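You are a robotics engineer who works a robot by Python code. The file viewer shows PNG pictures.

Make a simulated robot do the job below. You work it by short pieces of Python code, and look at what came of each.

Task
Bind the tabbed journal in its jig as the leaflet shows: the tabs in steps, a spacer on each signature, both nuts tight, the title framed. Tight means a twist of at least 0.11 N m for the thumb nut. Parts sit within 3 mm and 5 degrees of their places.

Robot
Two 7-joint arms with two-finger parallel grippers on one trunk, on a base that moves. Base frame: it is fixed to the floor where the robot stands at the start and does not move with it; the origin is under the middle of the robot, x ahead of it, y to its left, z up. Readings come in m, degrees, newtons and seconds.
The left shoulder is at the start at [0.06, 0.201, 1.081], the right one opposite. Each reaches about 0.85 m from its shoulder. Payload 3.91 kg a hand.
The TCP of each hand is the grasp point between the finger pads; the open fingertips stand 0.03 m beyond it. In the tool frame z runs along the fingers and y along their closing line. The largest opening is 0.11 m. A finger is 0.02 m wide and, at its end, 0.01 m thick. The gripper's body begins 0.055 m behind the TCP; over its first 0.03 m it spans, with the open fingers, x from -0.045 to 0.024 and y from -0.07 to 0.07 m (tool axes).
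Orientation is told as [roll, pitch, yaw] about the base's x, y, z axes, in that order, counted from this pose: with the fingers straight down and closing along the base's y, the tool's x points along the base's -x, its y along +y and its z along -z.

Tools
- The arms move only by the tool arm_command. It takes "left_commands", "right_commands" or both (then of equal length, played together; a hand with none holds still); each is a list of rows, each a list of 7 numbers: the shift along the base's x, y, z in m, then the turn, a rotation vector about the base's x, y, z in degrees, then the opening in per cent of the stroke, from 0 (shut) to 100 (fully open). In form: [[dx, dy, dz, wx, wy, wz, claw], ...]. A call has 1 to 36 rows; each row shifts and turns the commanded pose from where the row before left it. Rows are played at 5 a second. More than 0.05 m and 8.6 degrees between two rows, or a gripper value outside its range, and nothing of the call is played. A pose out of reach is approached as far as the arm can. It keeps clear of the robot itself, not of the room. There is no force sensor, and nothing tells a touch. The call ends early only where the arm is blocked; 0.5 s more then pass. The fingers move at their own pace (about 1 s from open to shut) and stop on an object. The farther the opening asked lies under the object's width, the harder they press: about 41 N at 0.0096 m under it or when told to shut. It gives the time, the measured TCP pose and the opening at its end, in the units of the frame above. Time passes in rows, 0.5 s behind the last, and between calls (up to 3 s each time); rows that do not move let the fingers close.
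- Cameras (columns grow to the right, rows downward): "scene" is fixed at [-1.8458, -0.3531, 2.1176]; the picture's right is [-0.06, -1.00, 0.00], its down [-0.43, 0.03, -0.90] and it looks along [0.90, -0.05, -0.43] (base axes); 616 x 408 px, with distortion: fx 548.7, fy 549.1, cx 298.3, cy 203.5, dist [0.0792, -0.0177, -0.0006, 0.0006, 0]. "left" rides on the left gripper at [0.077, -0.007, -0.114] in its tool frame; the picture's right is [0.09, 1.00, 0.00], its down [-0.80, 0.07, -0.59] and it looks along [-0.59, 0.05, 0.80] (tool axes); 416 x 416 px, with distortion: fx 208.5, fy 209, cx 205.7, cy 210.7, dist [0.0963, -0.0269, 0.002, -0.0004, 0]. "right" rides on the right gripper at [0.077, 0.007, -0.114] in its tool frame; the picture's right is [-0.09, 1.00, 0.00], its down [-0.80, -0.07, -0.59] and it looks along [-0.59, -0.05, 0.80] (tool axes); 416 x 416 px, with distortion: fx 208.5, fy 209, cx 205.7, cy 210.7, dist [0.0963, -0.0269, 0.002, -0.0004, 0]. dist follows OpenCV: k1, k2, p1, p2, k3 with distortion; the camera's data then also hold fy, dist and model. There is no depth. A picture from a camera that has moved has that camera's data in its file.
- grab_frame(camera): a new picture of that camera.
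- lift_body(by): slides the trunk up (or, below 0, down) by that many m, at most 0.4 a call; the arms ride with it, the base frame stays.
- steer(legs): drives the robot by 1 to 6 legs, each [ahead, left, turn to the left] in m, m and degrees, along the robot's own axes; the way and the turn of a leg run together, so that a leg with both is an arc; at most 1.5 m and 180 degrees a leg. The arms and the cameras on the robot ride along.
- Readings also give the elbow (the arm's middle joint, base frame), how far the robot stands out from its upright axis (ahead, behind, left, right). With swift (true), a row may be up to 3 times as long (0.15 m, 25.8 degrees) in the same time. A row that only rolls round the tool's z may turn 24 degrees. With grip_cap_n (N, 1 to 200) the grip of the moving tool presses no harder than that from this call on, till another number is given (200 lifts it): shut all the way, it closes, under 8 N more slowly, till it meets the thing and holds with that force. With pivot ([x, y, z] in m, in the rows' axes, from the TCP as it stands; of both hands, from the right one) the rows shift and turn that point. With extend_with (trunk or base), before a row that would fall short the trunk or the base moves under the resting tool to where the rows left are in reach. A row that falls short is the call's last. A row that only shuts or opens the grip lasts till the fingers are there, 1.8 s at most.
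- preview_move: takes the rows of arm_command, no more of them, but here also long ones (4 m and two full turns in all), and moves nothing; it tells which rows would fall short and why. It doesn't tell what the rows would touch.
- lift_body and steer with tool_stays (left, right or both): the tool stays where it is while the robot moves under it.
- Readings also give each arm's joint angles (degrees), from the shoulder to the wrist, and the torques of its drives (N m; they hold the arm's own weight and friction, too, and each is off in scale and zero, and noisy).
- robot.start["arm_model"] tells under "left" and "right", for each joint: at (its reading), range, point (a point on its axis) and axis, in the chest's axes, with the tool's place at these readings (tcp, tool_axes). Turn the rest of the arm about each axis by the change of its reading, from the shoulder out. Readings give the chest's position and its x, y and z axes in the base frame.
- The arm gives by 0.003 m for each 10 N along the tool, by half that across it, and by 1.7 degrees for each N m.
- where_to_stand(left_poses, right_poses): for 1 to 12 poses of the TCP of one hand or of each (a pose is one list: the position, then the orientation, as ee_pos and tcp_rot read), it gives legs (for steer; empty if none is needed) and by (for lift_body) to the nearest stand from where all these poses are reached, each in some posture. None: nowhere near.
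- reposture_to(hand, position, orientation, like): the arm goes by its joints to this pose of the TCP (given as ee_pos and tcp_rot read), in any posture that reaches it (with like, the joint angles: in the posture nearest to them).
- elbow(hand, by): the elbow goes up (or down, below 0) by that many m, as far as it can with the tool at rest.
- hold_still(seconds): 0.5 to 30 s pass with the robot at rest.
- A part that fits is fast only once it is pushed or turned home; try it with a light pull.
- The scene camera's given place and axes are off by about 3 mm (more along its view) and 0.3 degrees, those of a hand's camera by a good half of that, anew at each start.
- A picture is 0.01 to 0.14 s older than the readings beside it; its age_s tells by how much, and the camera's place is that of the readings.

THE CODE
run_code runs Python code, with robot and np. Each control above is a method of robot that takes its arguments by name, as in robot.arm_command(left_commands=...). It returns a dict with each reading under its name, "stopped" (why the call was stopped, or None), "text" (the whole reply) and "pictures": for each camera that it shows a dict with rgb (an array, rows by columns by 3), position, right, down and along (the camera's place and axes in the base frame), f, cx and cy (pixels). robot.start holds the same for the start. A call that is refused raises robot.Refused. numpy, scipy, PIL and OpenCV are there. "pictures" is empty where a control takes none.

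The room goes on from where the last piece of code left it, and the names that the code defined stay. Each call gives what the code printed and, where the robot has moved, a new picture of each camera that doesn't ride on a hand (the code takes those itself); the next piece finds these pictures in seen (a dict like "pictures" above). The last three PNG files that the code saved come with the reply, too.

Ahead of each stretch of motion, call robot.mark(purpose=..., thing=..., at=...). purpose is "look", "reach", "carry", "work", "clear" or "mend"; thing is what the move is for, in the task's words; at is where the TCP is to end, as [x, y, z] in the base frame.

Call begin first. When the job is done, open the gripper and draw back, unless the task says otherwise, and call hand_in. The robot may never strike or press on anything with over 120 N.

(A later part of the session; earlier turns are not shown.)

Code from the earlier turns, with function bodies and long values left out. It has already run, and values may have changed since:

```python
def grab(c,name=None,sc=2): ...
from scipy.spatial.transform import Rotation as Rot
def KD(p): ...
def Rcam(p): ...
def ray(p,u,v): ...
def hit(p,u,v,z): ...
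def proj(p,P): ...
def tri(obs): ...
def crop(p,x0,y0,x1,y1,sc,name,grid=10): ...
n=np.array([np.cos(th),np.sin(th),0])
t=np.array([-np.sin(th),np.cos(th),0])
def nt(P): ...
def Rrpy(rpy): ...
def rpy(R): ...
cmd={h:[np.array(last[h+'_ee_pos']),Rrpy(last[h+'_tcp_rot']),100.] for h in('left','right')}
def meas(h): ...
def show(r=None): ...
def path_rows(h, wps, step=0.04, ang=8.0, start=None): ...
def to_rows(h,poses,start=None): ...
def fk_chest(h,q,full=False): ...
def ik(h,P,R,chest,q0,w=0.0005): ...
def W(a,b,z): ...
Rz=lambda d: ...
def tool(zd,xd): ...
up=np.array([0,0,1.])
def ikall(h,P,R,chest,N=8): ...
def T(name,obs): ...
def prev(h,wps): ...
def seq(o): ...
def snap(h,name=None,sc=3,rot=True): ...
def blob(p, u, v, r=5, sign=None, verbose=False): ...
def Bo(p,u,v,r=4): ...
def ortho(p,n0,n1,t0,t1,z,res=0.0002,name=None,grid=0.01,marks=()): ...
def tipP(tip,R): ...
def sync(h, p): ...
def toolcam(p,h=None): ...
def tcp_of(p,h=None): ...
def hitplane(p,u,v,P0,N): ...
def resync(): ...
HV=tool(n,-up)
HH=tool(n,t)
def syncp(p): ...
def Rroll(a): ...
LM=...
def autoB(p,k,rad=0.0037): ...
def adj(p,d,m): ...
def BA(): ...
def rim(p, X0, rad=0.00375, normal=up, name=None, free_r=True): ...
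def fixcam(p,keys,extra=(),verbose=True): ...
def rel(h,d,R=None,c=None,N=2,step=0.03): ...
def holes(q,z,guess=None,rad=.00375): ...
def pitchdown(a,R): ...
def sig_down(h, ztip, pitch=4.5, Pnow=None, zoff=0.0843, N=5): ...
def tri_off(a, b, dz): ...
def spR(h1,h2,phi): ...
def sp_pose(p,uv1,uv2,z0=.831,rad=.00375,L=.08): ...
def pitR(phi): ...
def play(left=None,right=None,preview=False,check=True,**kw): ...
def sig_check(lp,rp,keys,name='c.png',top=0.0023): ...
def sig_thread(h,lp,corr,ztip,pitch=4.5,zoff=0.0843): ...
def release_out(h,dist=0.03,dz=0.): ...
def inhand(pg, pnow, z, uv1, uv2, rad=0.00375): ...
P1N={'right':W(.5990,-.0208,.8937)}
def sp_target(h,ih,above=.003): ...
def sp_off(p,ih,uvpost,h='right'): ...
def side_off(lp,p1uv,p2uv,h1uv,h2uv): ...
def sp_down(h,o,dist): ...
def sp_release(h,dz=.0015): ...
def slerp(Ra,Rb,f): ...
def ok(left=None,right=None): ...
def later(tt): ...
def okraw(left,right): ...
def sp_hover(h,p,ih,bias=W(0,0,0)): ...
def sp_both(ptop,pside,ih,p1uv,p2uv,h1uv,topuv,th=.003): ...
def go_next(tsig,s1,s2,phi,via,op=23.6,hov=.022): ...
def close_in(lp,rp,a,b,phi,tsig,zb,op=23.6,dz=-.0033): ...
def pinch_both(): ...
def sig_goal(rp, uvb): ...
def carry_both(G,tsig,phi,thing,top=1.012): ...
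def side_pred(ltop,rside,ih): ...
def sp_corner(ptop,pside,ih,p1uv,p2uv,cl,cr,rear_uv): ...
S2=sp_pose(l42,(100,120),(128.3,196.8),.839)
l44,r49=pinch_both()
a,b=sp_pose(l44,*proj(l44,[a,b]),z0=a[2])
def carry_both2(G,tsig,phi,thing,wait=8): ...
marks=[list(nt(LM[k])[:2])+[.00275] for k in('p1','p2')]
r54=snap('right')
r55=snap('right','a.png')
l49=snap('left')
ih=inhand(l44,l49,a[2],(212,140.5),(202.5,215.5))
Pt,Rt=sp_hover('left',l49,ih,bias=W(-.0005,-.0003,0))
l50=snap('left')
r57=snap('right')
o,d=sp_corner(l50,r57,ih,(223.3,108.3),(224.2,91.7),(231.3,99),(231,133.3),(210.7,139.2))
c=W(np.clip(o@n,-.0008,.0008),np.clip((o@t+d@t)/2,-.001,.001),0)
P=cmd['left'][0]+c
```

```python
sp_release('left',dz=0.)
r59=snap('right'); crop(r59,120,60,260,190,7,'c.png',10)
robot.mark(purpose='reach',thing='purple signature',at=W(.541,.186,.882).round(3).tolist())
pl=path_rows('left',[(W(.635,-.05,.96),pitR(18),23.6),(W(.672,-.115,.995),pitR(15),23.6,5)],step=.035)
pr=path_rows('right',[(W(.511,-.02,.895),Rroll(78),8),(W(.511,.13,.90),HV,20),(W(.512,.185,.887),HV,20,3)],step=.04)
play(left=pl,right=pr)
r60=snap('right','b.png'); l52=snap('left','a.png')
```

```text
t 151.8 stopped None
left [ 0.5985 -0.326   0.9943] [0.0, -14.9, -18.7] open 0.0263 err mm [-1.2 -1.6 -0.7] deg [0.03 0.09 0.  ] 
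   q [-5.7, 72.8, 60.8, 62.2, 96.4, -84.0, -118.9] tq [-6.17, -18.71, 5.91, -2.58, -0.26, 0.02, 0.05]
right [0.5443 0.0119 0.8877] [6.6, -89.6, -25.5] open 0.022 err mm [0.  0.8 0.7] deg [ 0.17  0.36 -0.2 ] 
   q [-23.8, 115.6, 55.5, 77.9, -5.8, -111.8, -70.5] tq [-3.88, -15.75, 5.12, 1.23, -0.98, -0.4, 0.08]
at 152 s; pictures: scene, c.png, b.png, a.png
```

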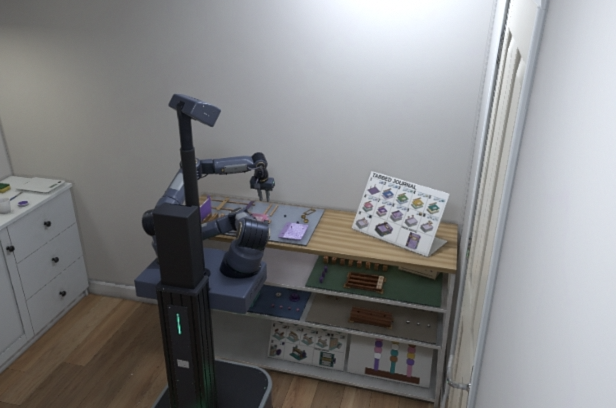

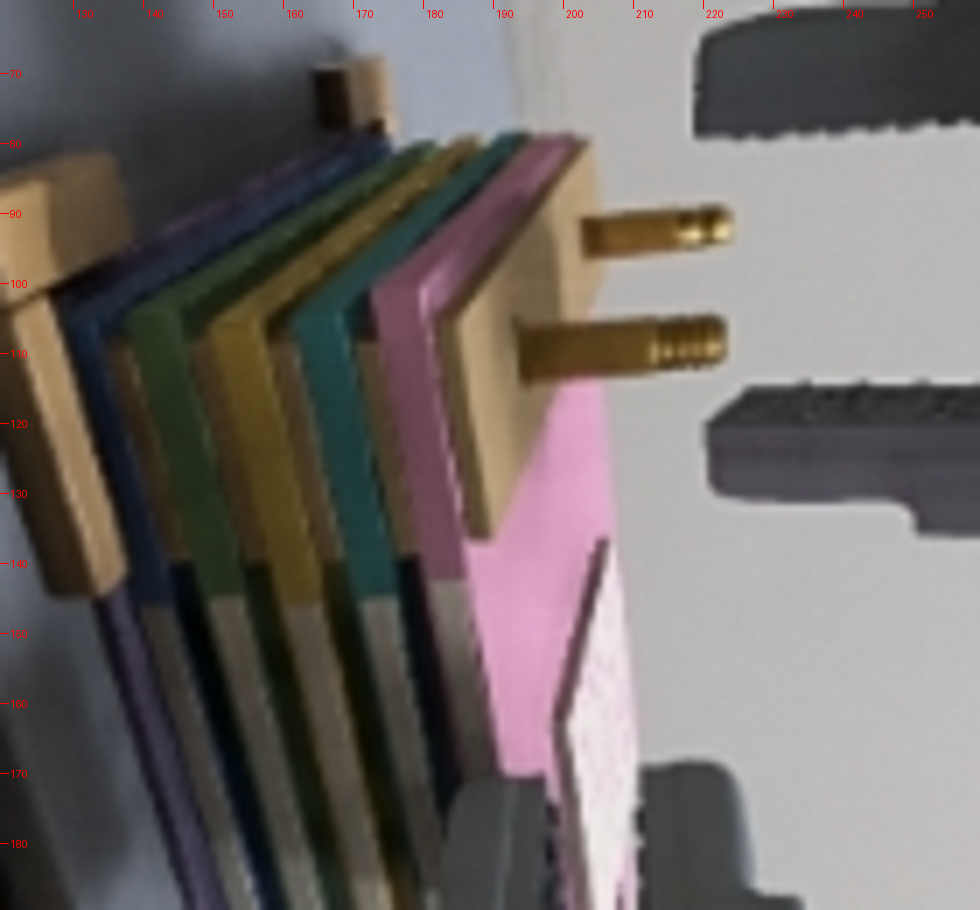

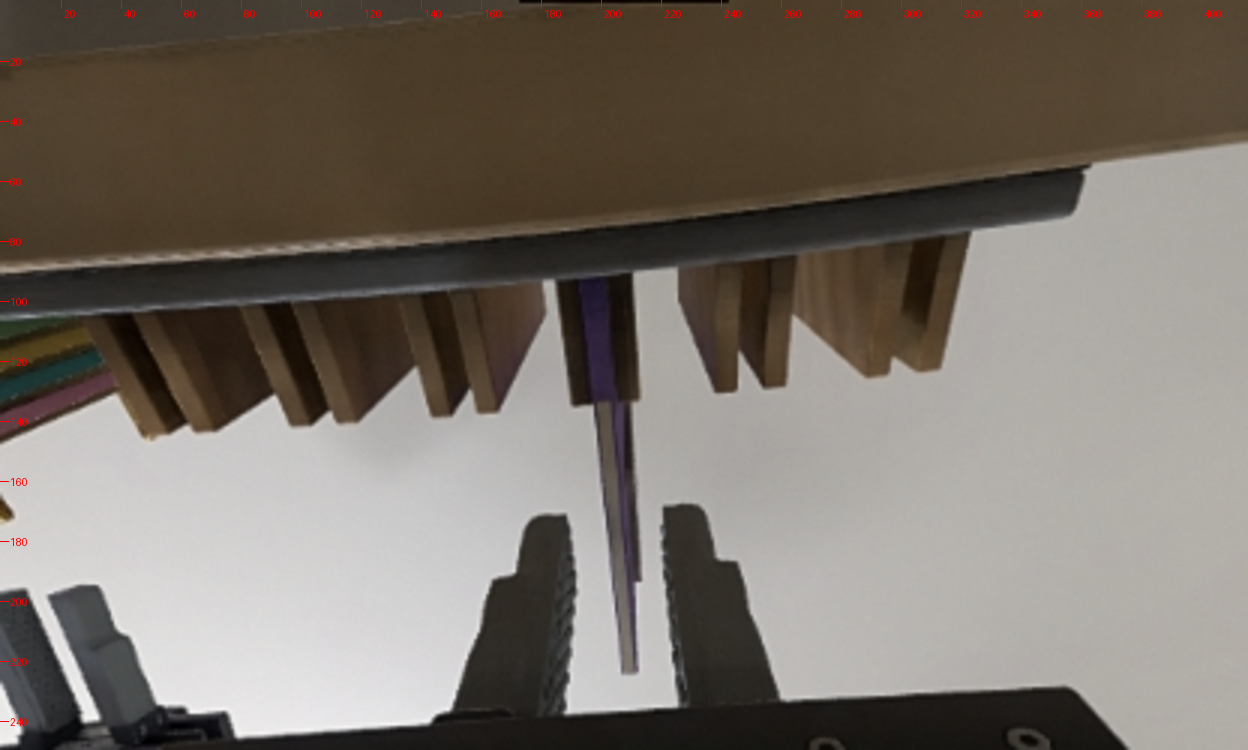

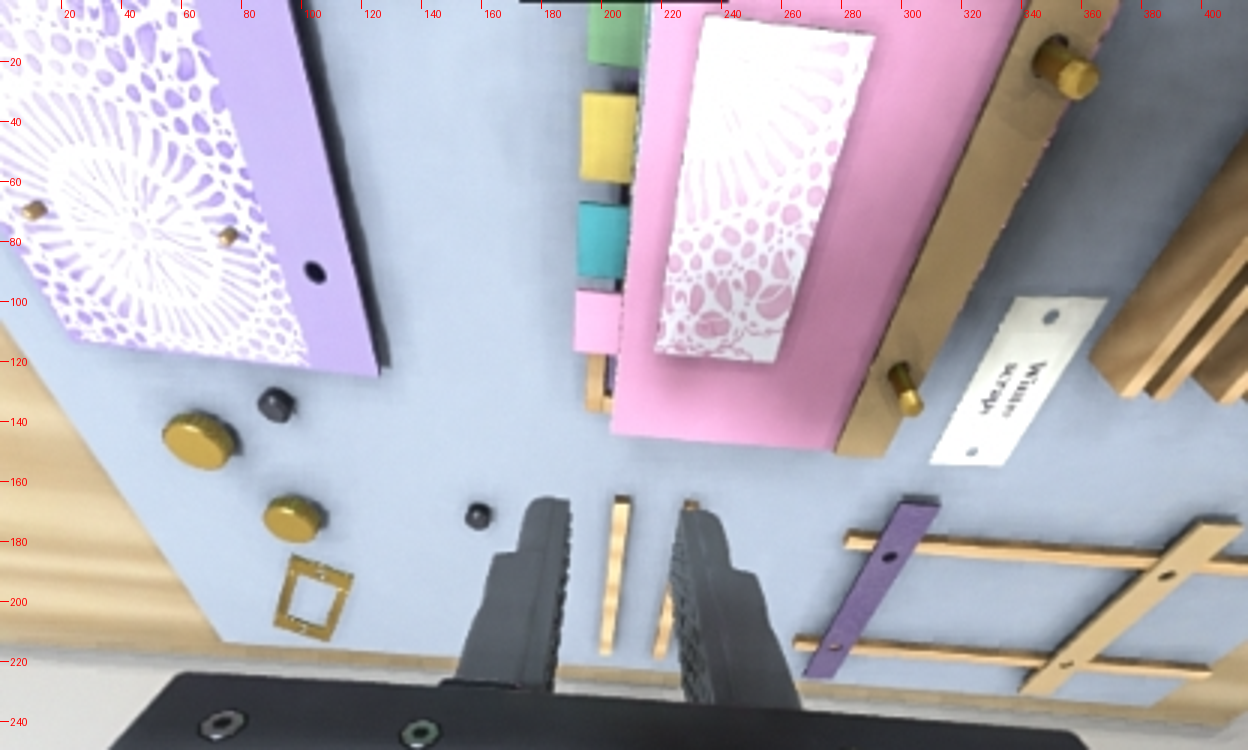

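```python
q=fixcam(l52,'c2 k1 k2 st1'); print(proj(q,[LM['p1'],LM['p2']]))
ortho(q,.58,.70,-.06,.01,.8945,res=.00012,name='c.png',marks=marks)
E=[nt(hitplane(r60,u,v,.549*n,n)) for u,v in((197.5,133.7),(204.2,133.5),(207,224),(211.8,223.8))]; print(E)
tsig=np.mean([e[1] for e in E]); syncp(r60)
PR=W(.5415,tsig,E[0][2]+.0277)
play(right=path_rows('right',[(W(.525,tsig,PR[2]+.001),HV,20,2),(PR,HV,20,2)]),quiet=True)
play(right=[(PR,HV,0)],grip_cap_n=30)
r61=snap('right');crop(r61,160,100,250,235,6,'b.png')
```

```text
fix [-0.3  1.1  1.6 -3.4  0.5  0.4] res [-0.1 -0.1  0.2  0.2  0.1  0.1  0.  -0.1]
[[362.3178  27.822 ]
 [304.8231 136.499 ]]
[array([0.549 , 0.1828, 0.8534]), array([0.549 , 0.1876, 0.8536]), array([0.549 , 0.1824, 0.9365]), array([0.549 , 0.187 , 0.9367])]
t 154.5 stopped None
left [ 0.5985 -0.326   0.9941] [0.0, -14.9, -18.7] open 0.0263 err mm [-1.2 -1.6 -0.9] deg [0.03 0.09 0.  ] 
   q [-5.7, 72.8, 60.8, 62.2, 96.4, -84.1, -118.9] tq [-6.0, -19.18, 5.86, -2.52, -0.23, 0.1, 0.04]
right [0.572  0.0022 0.8824] [-93.3, -89.7, 74.9] open 0.0041 err mm [-0.2  0.6  1.3] deg [-0.29  0.08  0.3 ] 
   q [-24.8, 111.5, 49.7, 74.6, 0.8, -106.7, -65.3] tq [-4.63, -15.98, 5.44, -0.1, -1.1, -0.44, 0.11]
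at 155 s; pictures: scene, c.png, b.png
```

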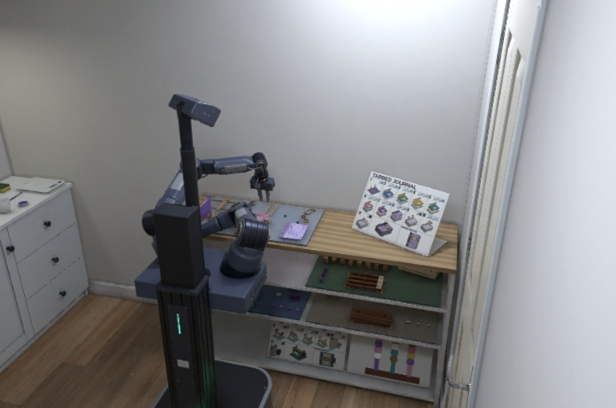

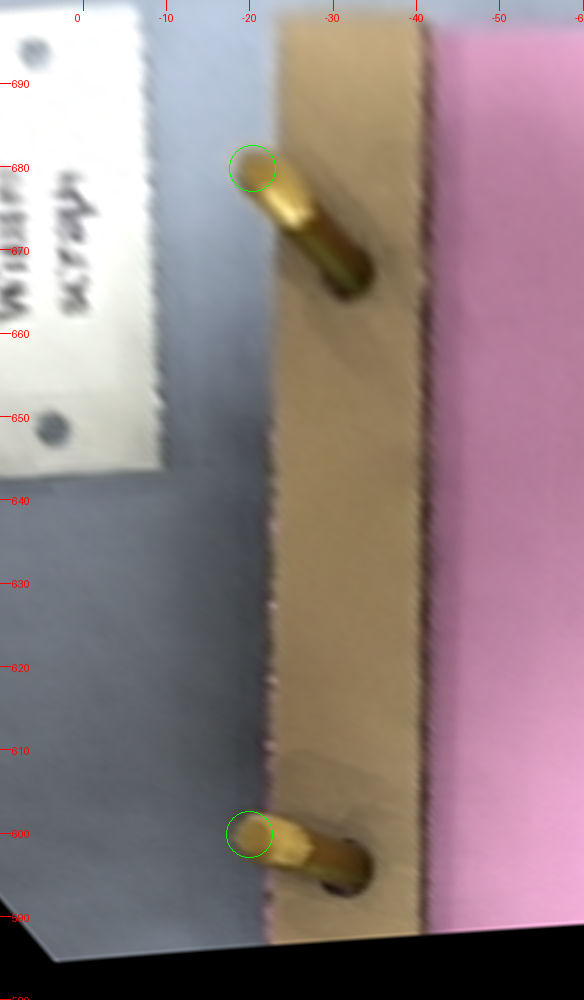

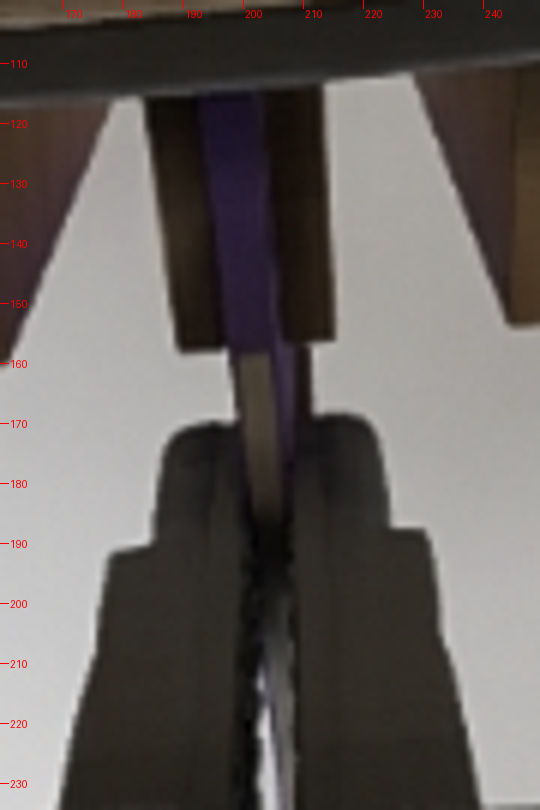

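```python
G=sig_goal(r61,(201.5,158))+W(.0008,-.0002,0); print(nt(G)); syncp(r61); P=cmd['right'][0]
robot.mark(purpose='carry',thing='purple signature',at=(G-up*.015).round(3).tolist())
pr=path_rows('right',[(P+up*.028,HV,0,2),(W(.548,tsig-.004,.935),HV,0),(W(.555,.07,.945),Rroll(58),0),(W(.555,-.035,.93),HH,0),(G+W(0,.003,.014),HH,0),(G,HH,0,3)],step=0.035)
play(right=pr)
l53=snap('left'); r62=snap('right'); print(nt(tcp_of(r62)[0]))
q,H=sig_check(r62,l53,'c2 k1 k2 st1',top=.003); crop(r62,160,70,230,140,12,'a.png',5)
```

```text
[ 0.5556 -0.0627  0.9015]
t 158.8 stopped None
left [ 0.5974 -0.3262  0.9939] [0.0, -14.9, -18.7] open 0.0263 err mm [-2.3 -1.8 -1.1] deg [0.03 0.09 0.  ] 
   q [-5.8, 72.7, 60.9, 62.0, 96.5, -84.3, -119.0] tq [-5.9, -19.33, 5.77, -2.51, -0.26, 0.16, 0.06]
right [ 0.5058 -0.2395  0.904 ] [89.7, 0.2, -108.7] open 0.0041 err mm [-0.4 -2.   2.5] deg [0.29 0.22 0.  ] 
   q [25.3, 102.8, 45.8, 119.0, -27.3, -106.1, 10.7] tq [-4.0, -11.49, 5.18, 3.12, -1.17, -0.13, 0.13]
[ 0.556  -0.0641  0.9028]
fix [-0.9  0.3  2.9 -1.5 -0.   1.3] res [-0.2 -0.1  0.2  0.6  0.2 -1.2 -0.2  0.3]
p1 hole [ 0.5995 -0.0222  0.9058] r 3.82 to post mm [0.4 2.3]
p2 hole [ 0.6794 -0.0225  0.9058] r 3.78 to post mm [0.5 2.3]
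spacing 0.0799
at 159 s; pictures: scene, c.png, a.png
```

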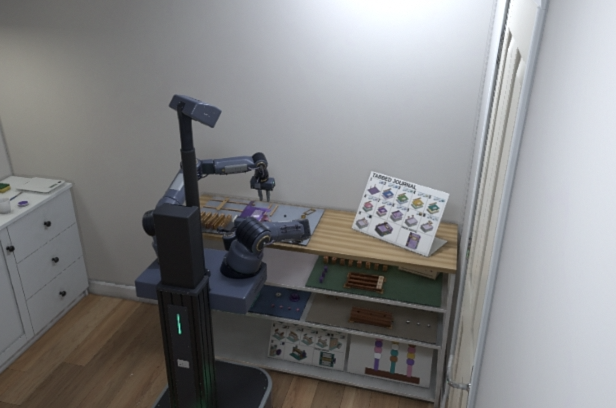

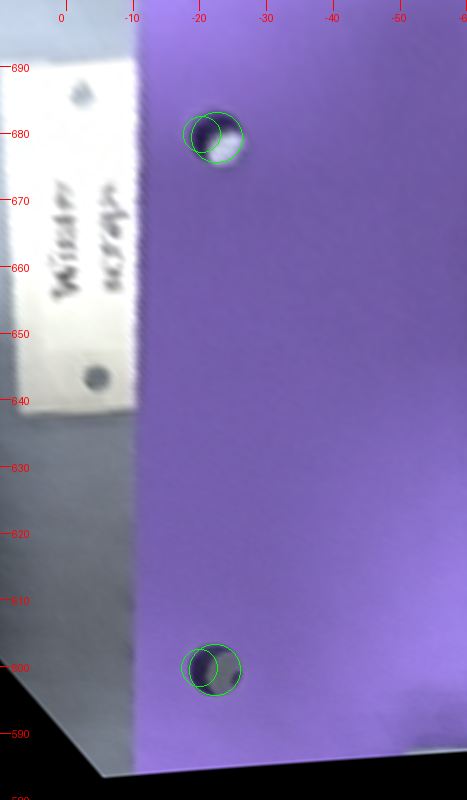

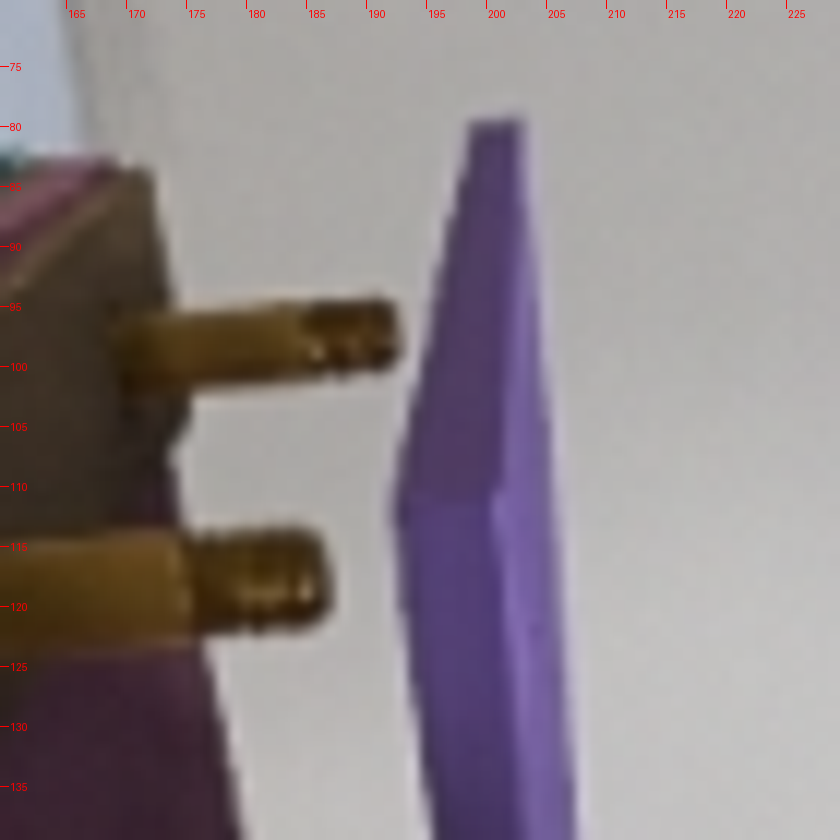

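```python
play(right=rel('right',W(.0003,.0017,-.0045)),quiet=True)
l54=snap('left'); r63=snap('right'); print(nt(tcp_of(r63)[0]))
q,H=sig_check(r63,l54,'c2 k1 st1',top=.003); crop(r63,160,70,230,140,12,'a.png',5)
```

```text
[ 0.5567 -0.0626  0.898 ]
fix [-0.8  0.3  3.1 -1.9  0.2  2.2] res [-0.2 -0.2  0.3  0.3 -0.1 -0. ]
p1 hole [ 0.5999 -0.0205  0.901 ] r 3.81 to post mm [-0.1  0.5]
p2 hole [ 0.6801 -0.0207  0.901 ] r 3.53 to post mm [-0.3  0.4]
spacing 0.0802
at 160 s; pictures: scene, c.png, a.png
```

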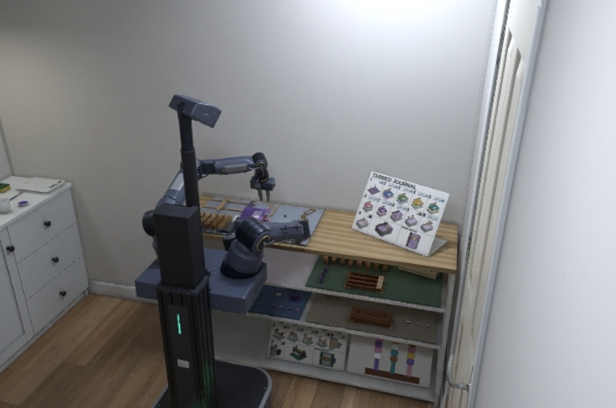

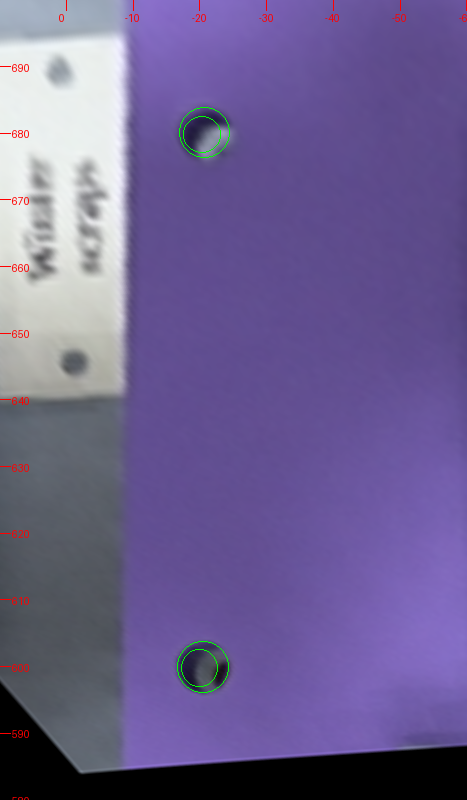

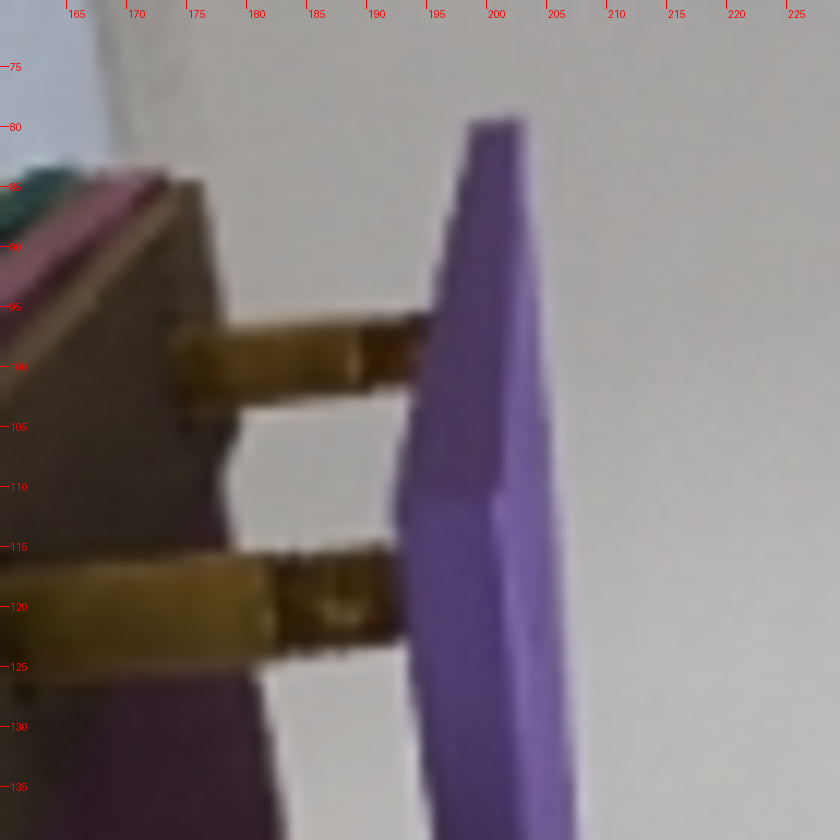

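```python
P=cmd['right'][0]+W(0,.0002,0)
play(right=path_rows('right',[(P-up*.012,None,0,5)]))
r64=snap('right'); crop(r64,160,70,230,140,12,'a.png',5); print(nt(tcp_of(r64)[0]))
```

```text
t 161.3 stopped None
left [ 0.5973 -0.3262  0.994 ] [0.0, -15.0, -18.7] open 0.0263 err mm [-2.4 -1.8 -1. ] deg [ 0.  0. -0.] 
   q [-5.8, 72.7, 60.9, 62.0, 96.5, -84.2, -119.0] tq [-5.85, -18.83, 5.98, -2.58, -0.27, 0.16, 0.06]
right [ 0.5073 -0.2373  0.8888] [90.1, 0.5, -108.6] open 0.0041 err mm [ 0.2 -1.5  3.8] deg [ 0.44 -0.25  0.1 ] 
   q [25.3, 104.4, 43.8, 116.8, -29.0, -105.8, 12.6] tq [-4.91, -9.09, 3.66, 2.62, -0.3, 0.07, -0.02]
[ 0.5564 -0.0621  0.887 ]
at 161 s; pictures: scene, a.png
```

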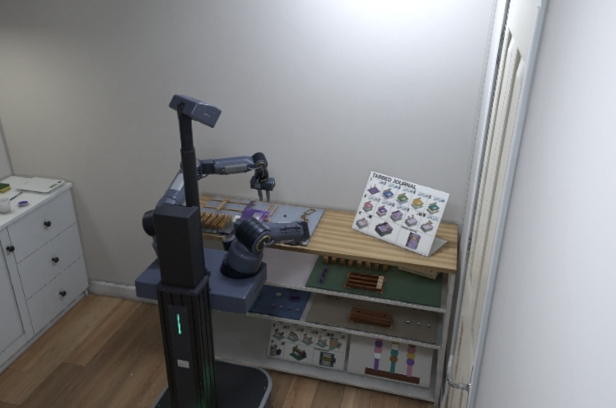

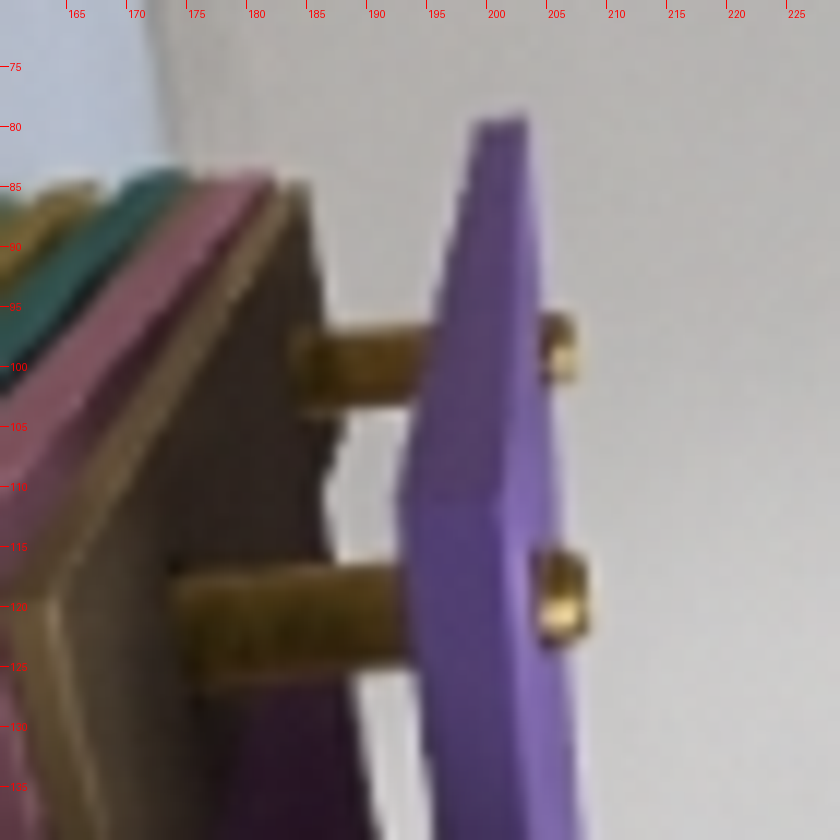

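```python
l55=snap('left'); q=fixcam(l55,'c2 k1 st1')
H=holes(q,.8915)
ortho(q,.59,.61,-.032,-.008,.8915,res=.00004,name='c.png',grid=.002,marks=[list(nt(H[0])[:2])+[.0038]])
ortho(q,.67,.69,-.032,-.008,.8915,res=.00004,name='b.png',grid=.002,marks=[list(nt(H[1])[:2])+[.0038]])
```

```text
fix [-0.7  0.3  3.  -2.   0.1  2.2] res [-0.2 -0.2  0.3  0.3 -0.  -0. ]
p1 hole [ 0.5999 -0.0197  0.8915] r 3.96 to post mm [-0.1 -0.3]
p2 hole [ 0.6799 -0.0196  0.8915] r 3.68 to post mm [-0.1 -0.7]
spacing 0.08
at 161 s; pictures: c.png, b.png
```

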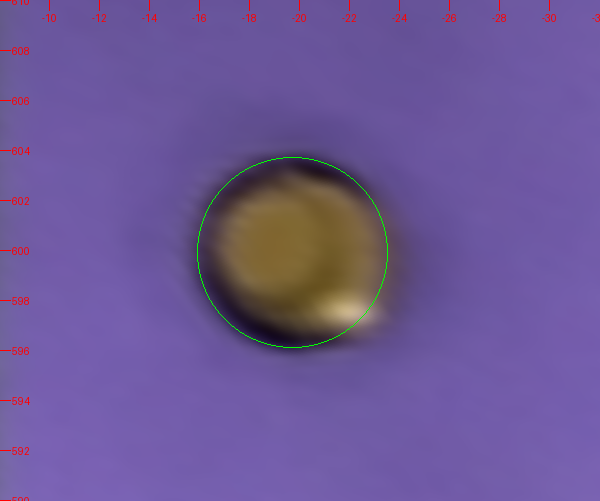

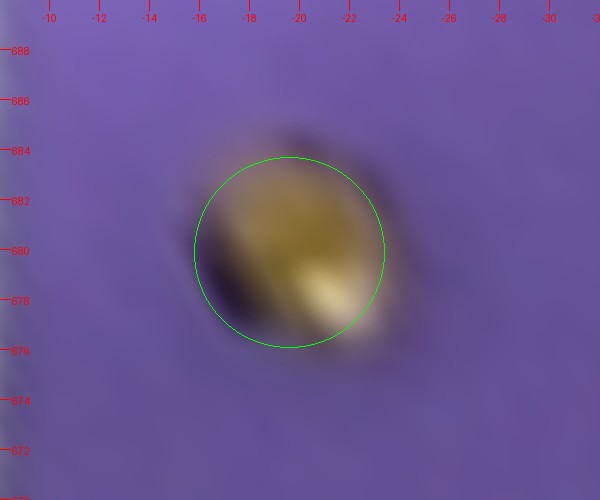

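```python
P=cmd['right'][0]+W(0,-.0009,0)
play(right=path_rows('right',[(P+up*.0012,None,0,2),(P-up*.0015,None,0,2)]))
r65=snap('right'); crop(r65,160,70,230,140,12,'a.png',5); print(nt(tcp_of(r65)[0]))
```

```text
t 162.4 stopped None
left [ 0.5974 -0.326   0.9939] [0.0, -14.9, -18.7] open 0.0263 err mm [-2.3 -1.6 -1.1] deg [0.03 0.09 0.  ] 
   q [-5.8, 72.7, 60.9, 62.0, 96.5, -84.2, -119.0] tq [-5.68, -19.16, 5.9, -2.82, -0.25, 0.13, 0.08]
right [ 0.5066 -0.2378  0.8874] [90.3, 0.5, -108.5] open 0.0041 err mm [-0.2 -1.1  3.9] deg [ 0.38 -0.44  0.2 ] 
   q [25.5, 104.3, 43.3, 116.7, -29.6, -105.6, 13.0] tq [-3.38, -9.45, 4.05, 2.42, -0.27, -0.21, 0.03]
[ 0.5565 -0.0627  0.8856]
at 162 s; pictures: scene, a.png
```

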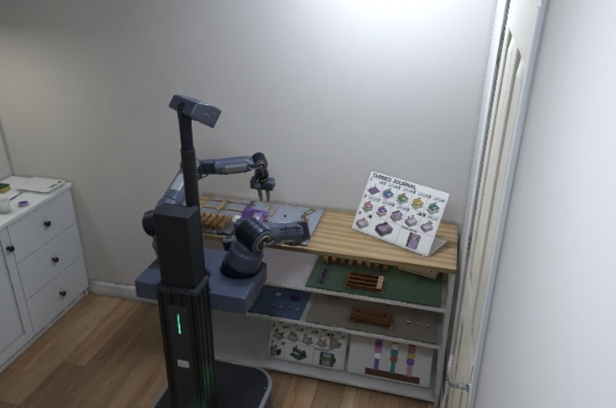

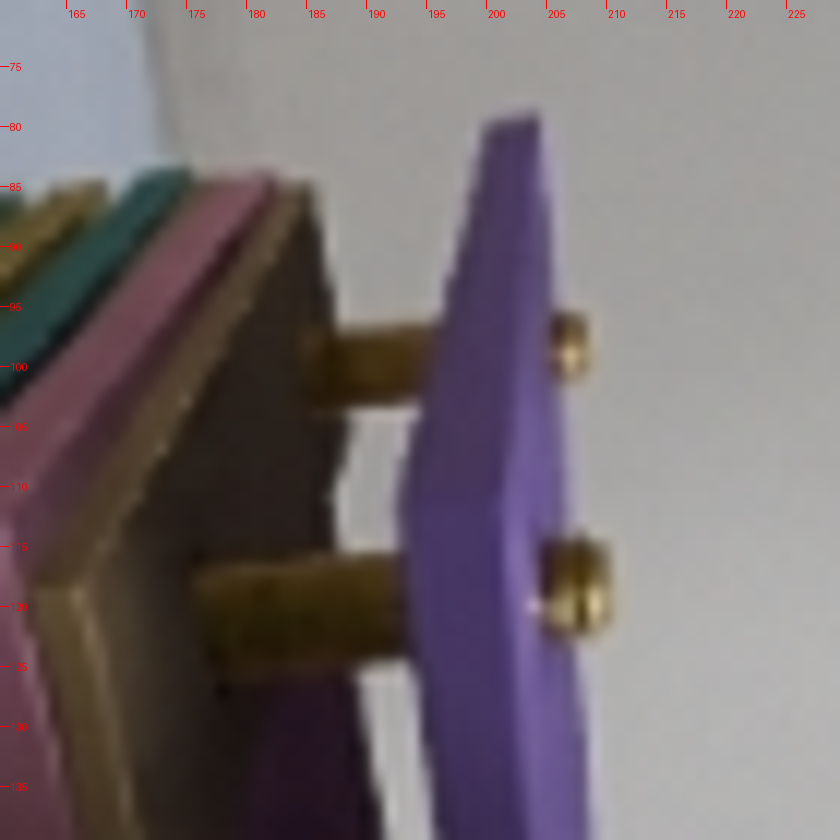

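```python
l56=snap('left'); q=fixcam(l56,'c2 k1 st1')
H=holes(q,.891)
ortho(q,.59,.61,-.032,-.008,.890,res=.00004,name='c.png',grid=.002,marks=[list(nt(H[0])[:2])+[.0038]])
ortho(q,.67,.69,-.032,-.008,.8915,res=.00004,name='b.png',grid=.002,marks=[list(nt(H[1])[:2])+[.0038]])
```

```text
fix [-0.8  0.3  3.1 -1.9  0.2  2.2] res [-0.2 -0.2  0.2  0.3 -0.  -0. ]
p1 hole [ 0.5993 -0.0201  0.891 ] r 3.5 to post mm [0.5 0.1]
p2 hole [ 0.6801 -0.0192  0.891 ] r 3.68 to post mm [-0.2 -1. ]
spacing 0.0808
at 162 s; pictures: c.png, b.png
```

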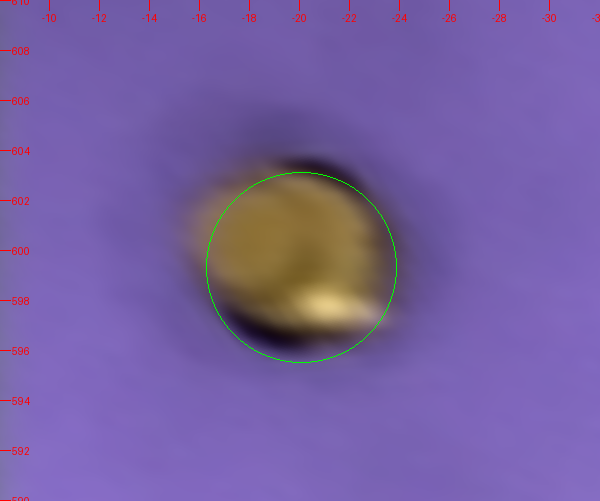

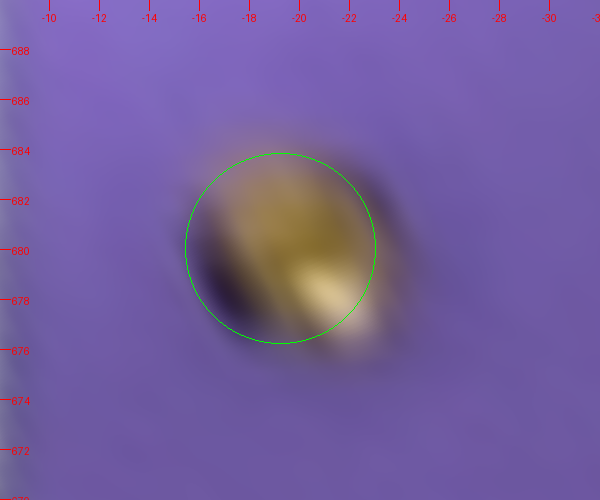

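```python
P,R,c=cmd['right']; piv=P+W(.0435,.0425,0)
Ry=Rz(-.8); P2=piv+Ry@(P-piv); R2=Ry@R
play(right=[(P+up*.002,R,0),(P2+up*.002,R2,0),(P2+up*.002,R2,0),(P2+up*.001,pitchdown(.7,R2),0),(P2+up*.0005,pitchdown(1.5,R2),0)])
r66=snap('right'); crop(r66,160,70,230,140,12,'a.png',5); print(nt(tcp_of(r66)[0]))
```

```text
t 163.8 stopped None
left [ 0.5975 -0.326   0.9939] [0.0, -14.9, -18.7] open 0.0263 err mm [-2.2 -1.6 -1.1] deg [0.03 0.09 0.  ] 
   q [-5.8, 72.7, 60.9, 62.0, 96.5, -84.2, -119.0] tq [-5.61, -18.88, 5.94, -2.67, -0.23, 0.18, 0.08]
right [ 0.5064 -0.2376  0.8871] [88.2, 0.1, -109.2] open 0.0041 err mm [-0.  -1.7  3.1] deg [0.21 0.24 0.3 ] 
   q [25.3, 104.5, 44.7, 117.2, -27.1, -106.0, 11.6] tq [-3.99, -10.72, 5.27, 2.84, -0.97, -0.47, 0.06]
[ 0.5561 -0.0628  0.8852]
at 164 s; pictures: scene, a.png
```

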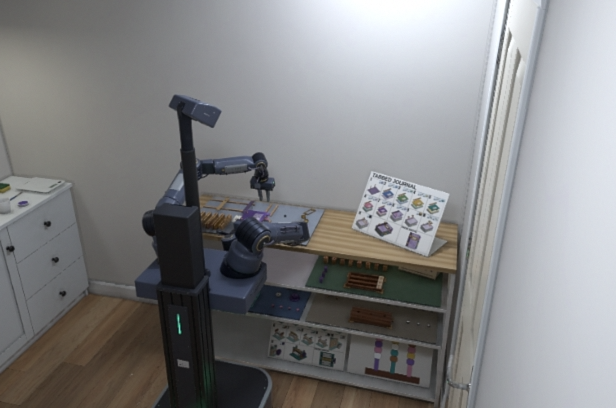

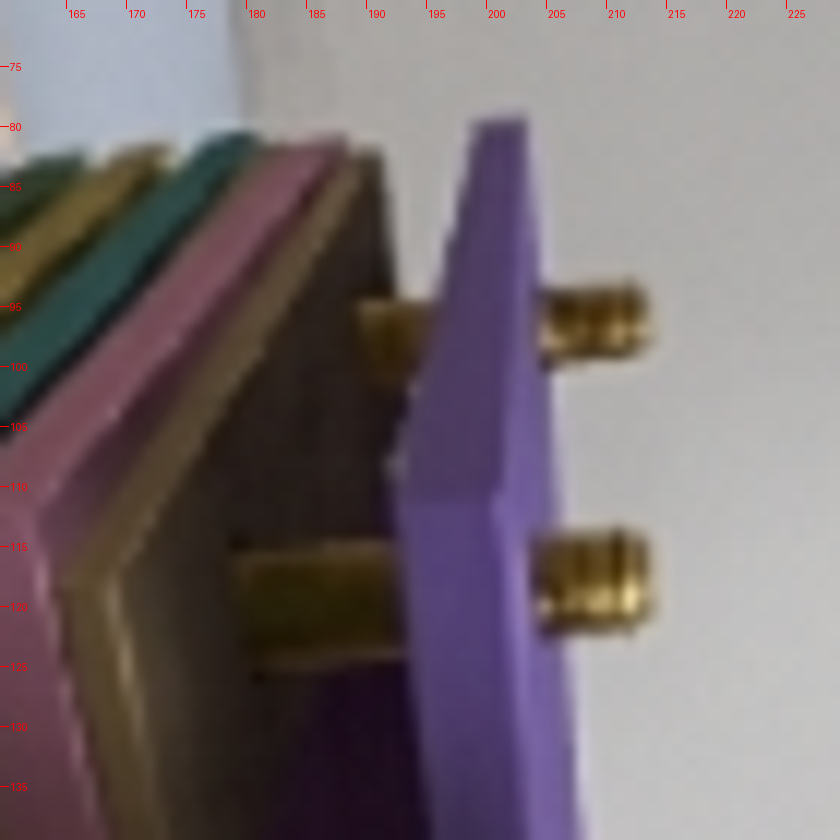

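```python
P,R,c=cmd['right']; tip=P+.03*R[:,2]; R2=pitchdown(2.3,R)
play(right=path_rows('right',[(tip-.03*R2[:,2],R2,0,2)]),quiet=True)
robot.mark(purpose='clear',thing='purple signature',at=W(.527,-.063,.888).round(3).tolist())
play(right=release_out('right',dz=0.),quiet=True)
r67=snap('right','c.png')
Rs,ds=spR(S2[0].copy(),S2[1].copy(),17); g=(S2[0]+S2[1])/2-.002*ds; g[2]=.8355
robot.mark(purpose='reach',thing='spacer',at=tipP(g,Rs).round(3).tolist())
play(left=path_rows('left',[(W(.79,.14,.94),Rs,23.6),(tipP(g-.022*Rs[:,2],Rs),Rs,23.6,3)],step=.04))
l57=snap('left','a.png')
```

```text
t 169.6 stopped None
left [ 0.8307 -0.0938  0.8855] [-0.1, -16.8, -18.7] open 0.0263 err mm [-2.4 -1.5  0.3] deg [-0.03  0.22 -0.08] 
   q [17.8, 79.2, 59.1, 37.7, 96.9, -69.9, -162.3] tq [-6.43, -21.78, 4.23, -1.56, -0.21, 0.39, 0.1]
right [ 0.4791 -0.2265  0.8887] [85.8, 0.0, -109.4] open 0.0083 err mm [ 0.8 -0.6  1. ] deg [0.18 0.36 0.1 ] 
   q [24.6, 106.1, 44.6, 122.1, -26.3, -111.6, 9.4] tq [-4.5, -10.0, 4.76, 3.16, -1.06, -0.2, 0.12]
at 170 s; pictures: scene, c.png, a.png
```

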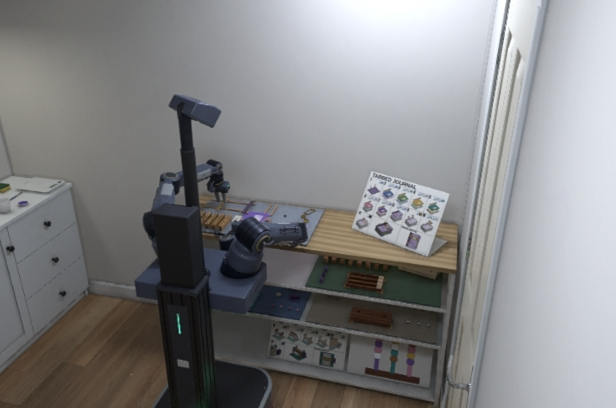

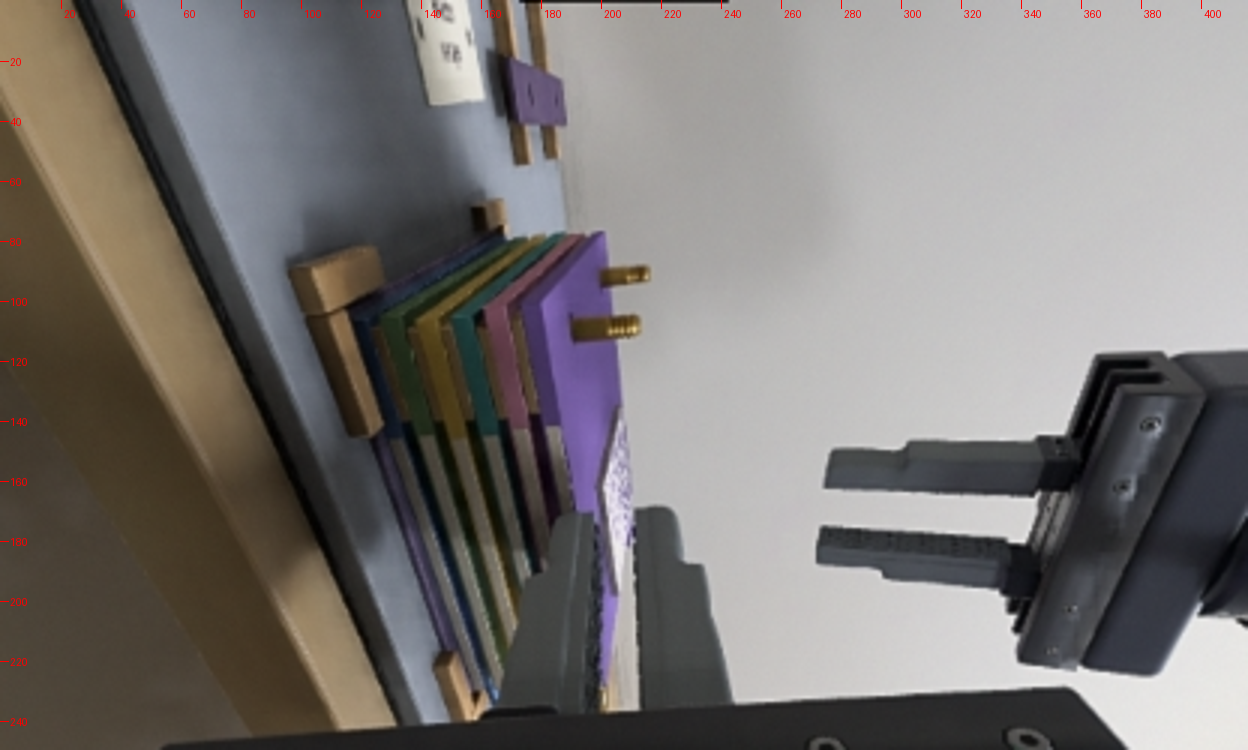

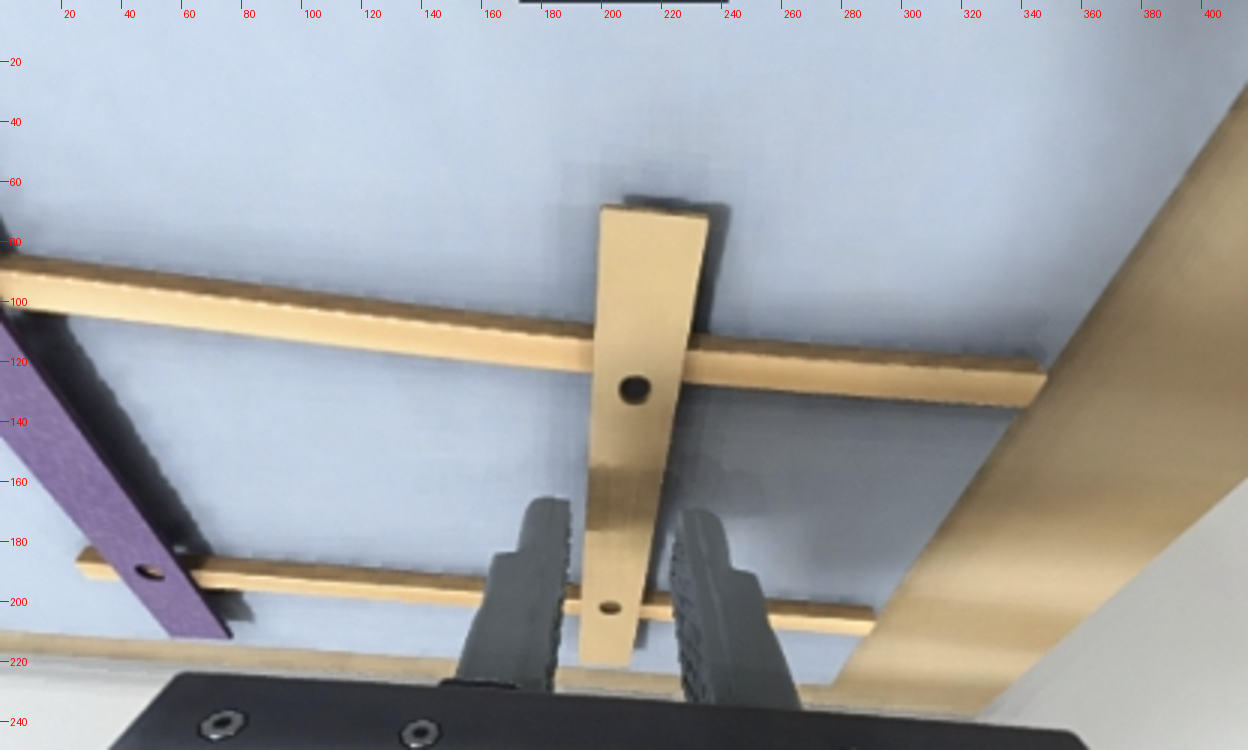

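```python
a,b=sp_pose(l57,(211,129.3),(202.8,202),.839); print(nt(a),nt(b))
def pick_strip(lp,a,b,phi,dz=-.003,op=23.6):
    syncp(lp); Rs,ds=spR(a.copy(),b.copy(),phi); g=(a+b)/2-.002*ds; g[2]=a[2]+dz
    play(left=path_rows('left',[(tipP(g-.009*Rs[:,2],Rs),Rs,op,2),(tipP(g,Rs),Rs,op,2)]),quiet=True)
    play(left=[(cmd['left'][0],Rs,0)],grip_cap_n=30)
    l=snap('left'); a,b=sp_pose(l,*proj(l,[a,b]),z0=a[2]); print(nt(a),nt(b),'tcp above top',tcp_of(l)[0][2]-a[2])
    crop(l,150,50,260,245,5,'c.png'); return l,a,b
l58,a,b=pick_strip(l57,a,b,17)
ih=inhand(l58,l58,a[2],*proj(l58,[a,b]))
```

```text
[0.7952 0.1801 0.8406] [0.8752 0.1802 0.8406]
t 172.0 stopped None
left [ 0.8364 -0.0948  0.8638] [0.0, -17.1, -18.6] open 0.0189 err mm [-2.3 -1.1 -2.5] deg [-0.03 -0.09 -0.01] 
   q [17.0, 81.8, 58.6, 34.3, 96.4, -68.2, -163.7] tq [-6.82, -21.76, 4.12, -1.59, -0.12, 0.3, 0.07]
right [ 0.4791 -0.2266  0.8886] [85.8, 0.0, -109.4] open 0.0083 err mm [ 0.8 -0.7  0.9] deg [0.18 0.36 0.1 ] 
   q [24.6, 106.1, 44.6, 122.1, -26.3, -111.5, 9.4] tq [-4.4, -10.1, 4.92, 3.12, -1.02, -0.15, 0.1]
[0.7958 0.1793 0.8393] [0.8758 0.1792 0.8393] tcp above top 0.026011840361361727
in hand [array([0.0351, 0.0005, 0.0164]), array([-0.0413,  0.0002,  0.04  ])] 0.08
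at 172 s; pictures: scene, c.png
```

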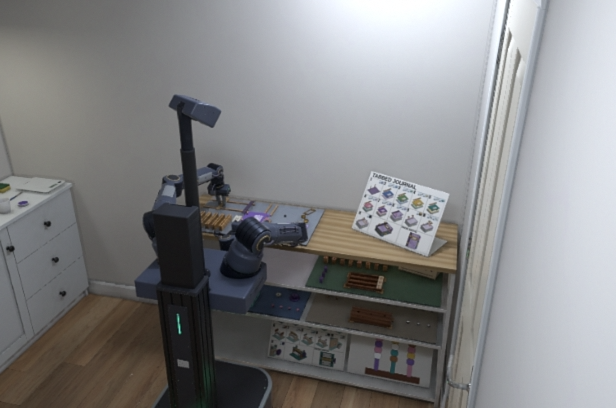

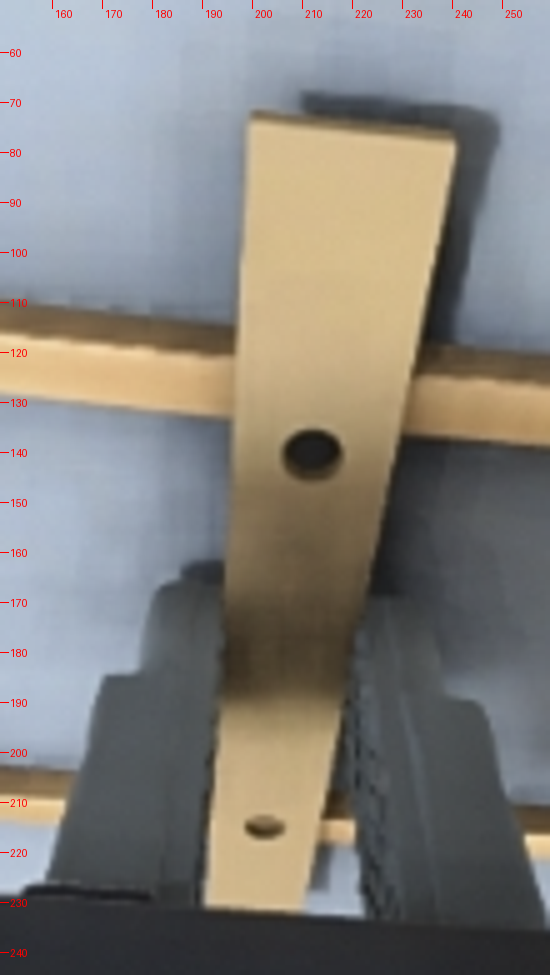

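```python
syncp(l58); P1N['left']=W(.5992,-.0193,.8948)
Pt,Rt=sp_target('left',ih); PL=cmd['left'][0]
robot.mark(purpose='carry',thing='spacer',at=(Pt-up*.015).round(3).tolist())
play(left=path_rows('left',[(PL+W(-.005,0,.035),None,0,2),(W(.70,.06,.95),Rt,0),(Pt+W(.005,.006,.016),Rt,0),(Pt,Rt,0,3)],step=.035))
l59=snap('left'); r68=snap('right')
crop(r68,180,65,270,135,11,'b.png',5);crop(l59,198,125,226,153,24,'a.png',5)
print(nt(tcp_of(l59)[0]-Pt),Rot.from_matrix(tcp_of(l59)[1]@Rt.T).as_rotvec(degrees=True))
```

```text
t 175.2 stopped None
left [ 0.5871 -0.2202  0.9254] [0.1, -17.1, -18.6] open 0.0192 err mm [-1.3 -0.1 -0.9] deg [0.12 0.06 0.13] 
   q [13.3, 67.5, 58.8, 90.3, 90.3, -73.5, -108.9] tq [-5.1, -16.75, 6.47, -1.76, -0.29, 0.2, 0.01]
right [ 0.4791 -0.2269  0.8886] [85.8, 0.0, -109.4] open 0.0083 err mm [ 0.8 -1.   0.9] deg [0.18 0.36 0.1 ] 
   q [25.3, 106.8, 44.6, 121.7, -27.1, -111.0, 8.9] tq [-4.39, -10.06, 4.86, 3.25, -1.03, -0.16, 0.11]
[0.0009 0.0014 0.    ] [ 0.1065 -0.0327  0.1658]
at 175 s; pictures: scene, b.png, a.png
```

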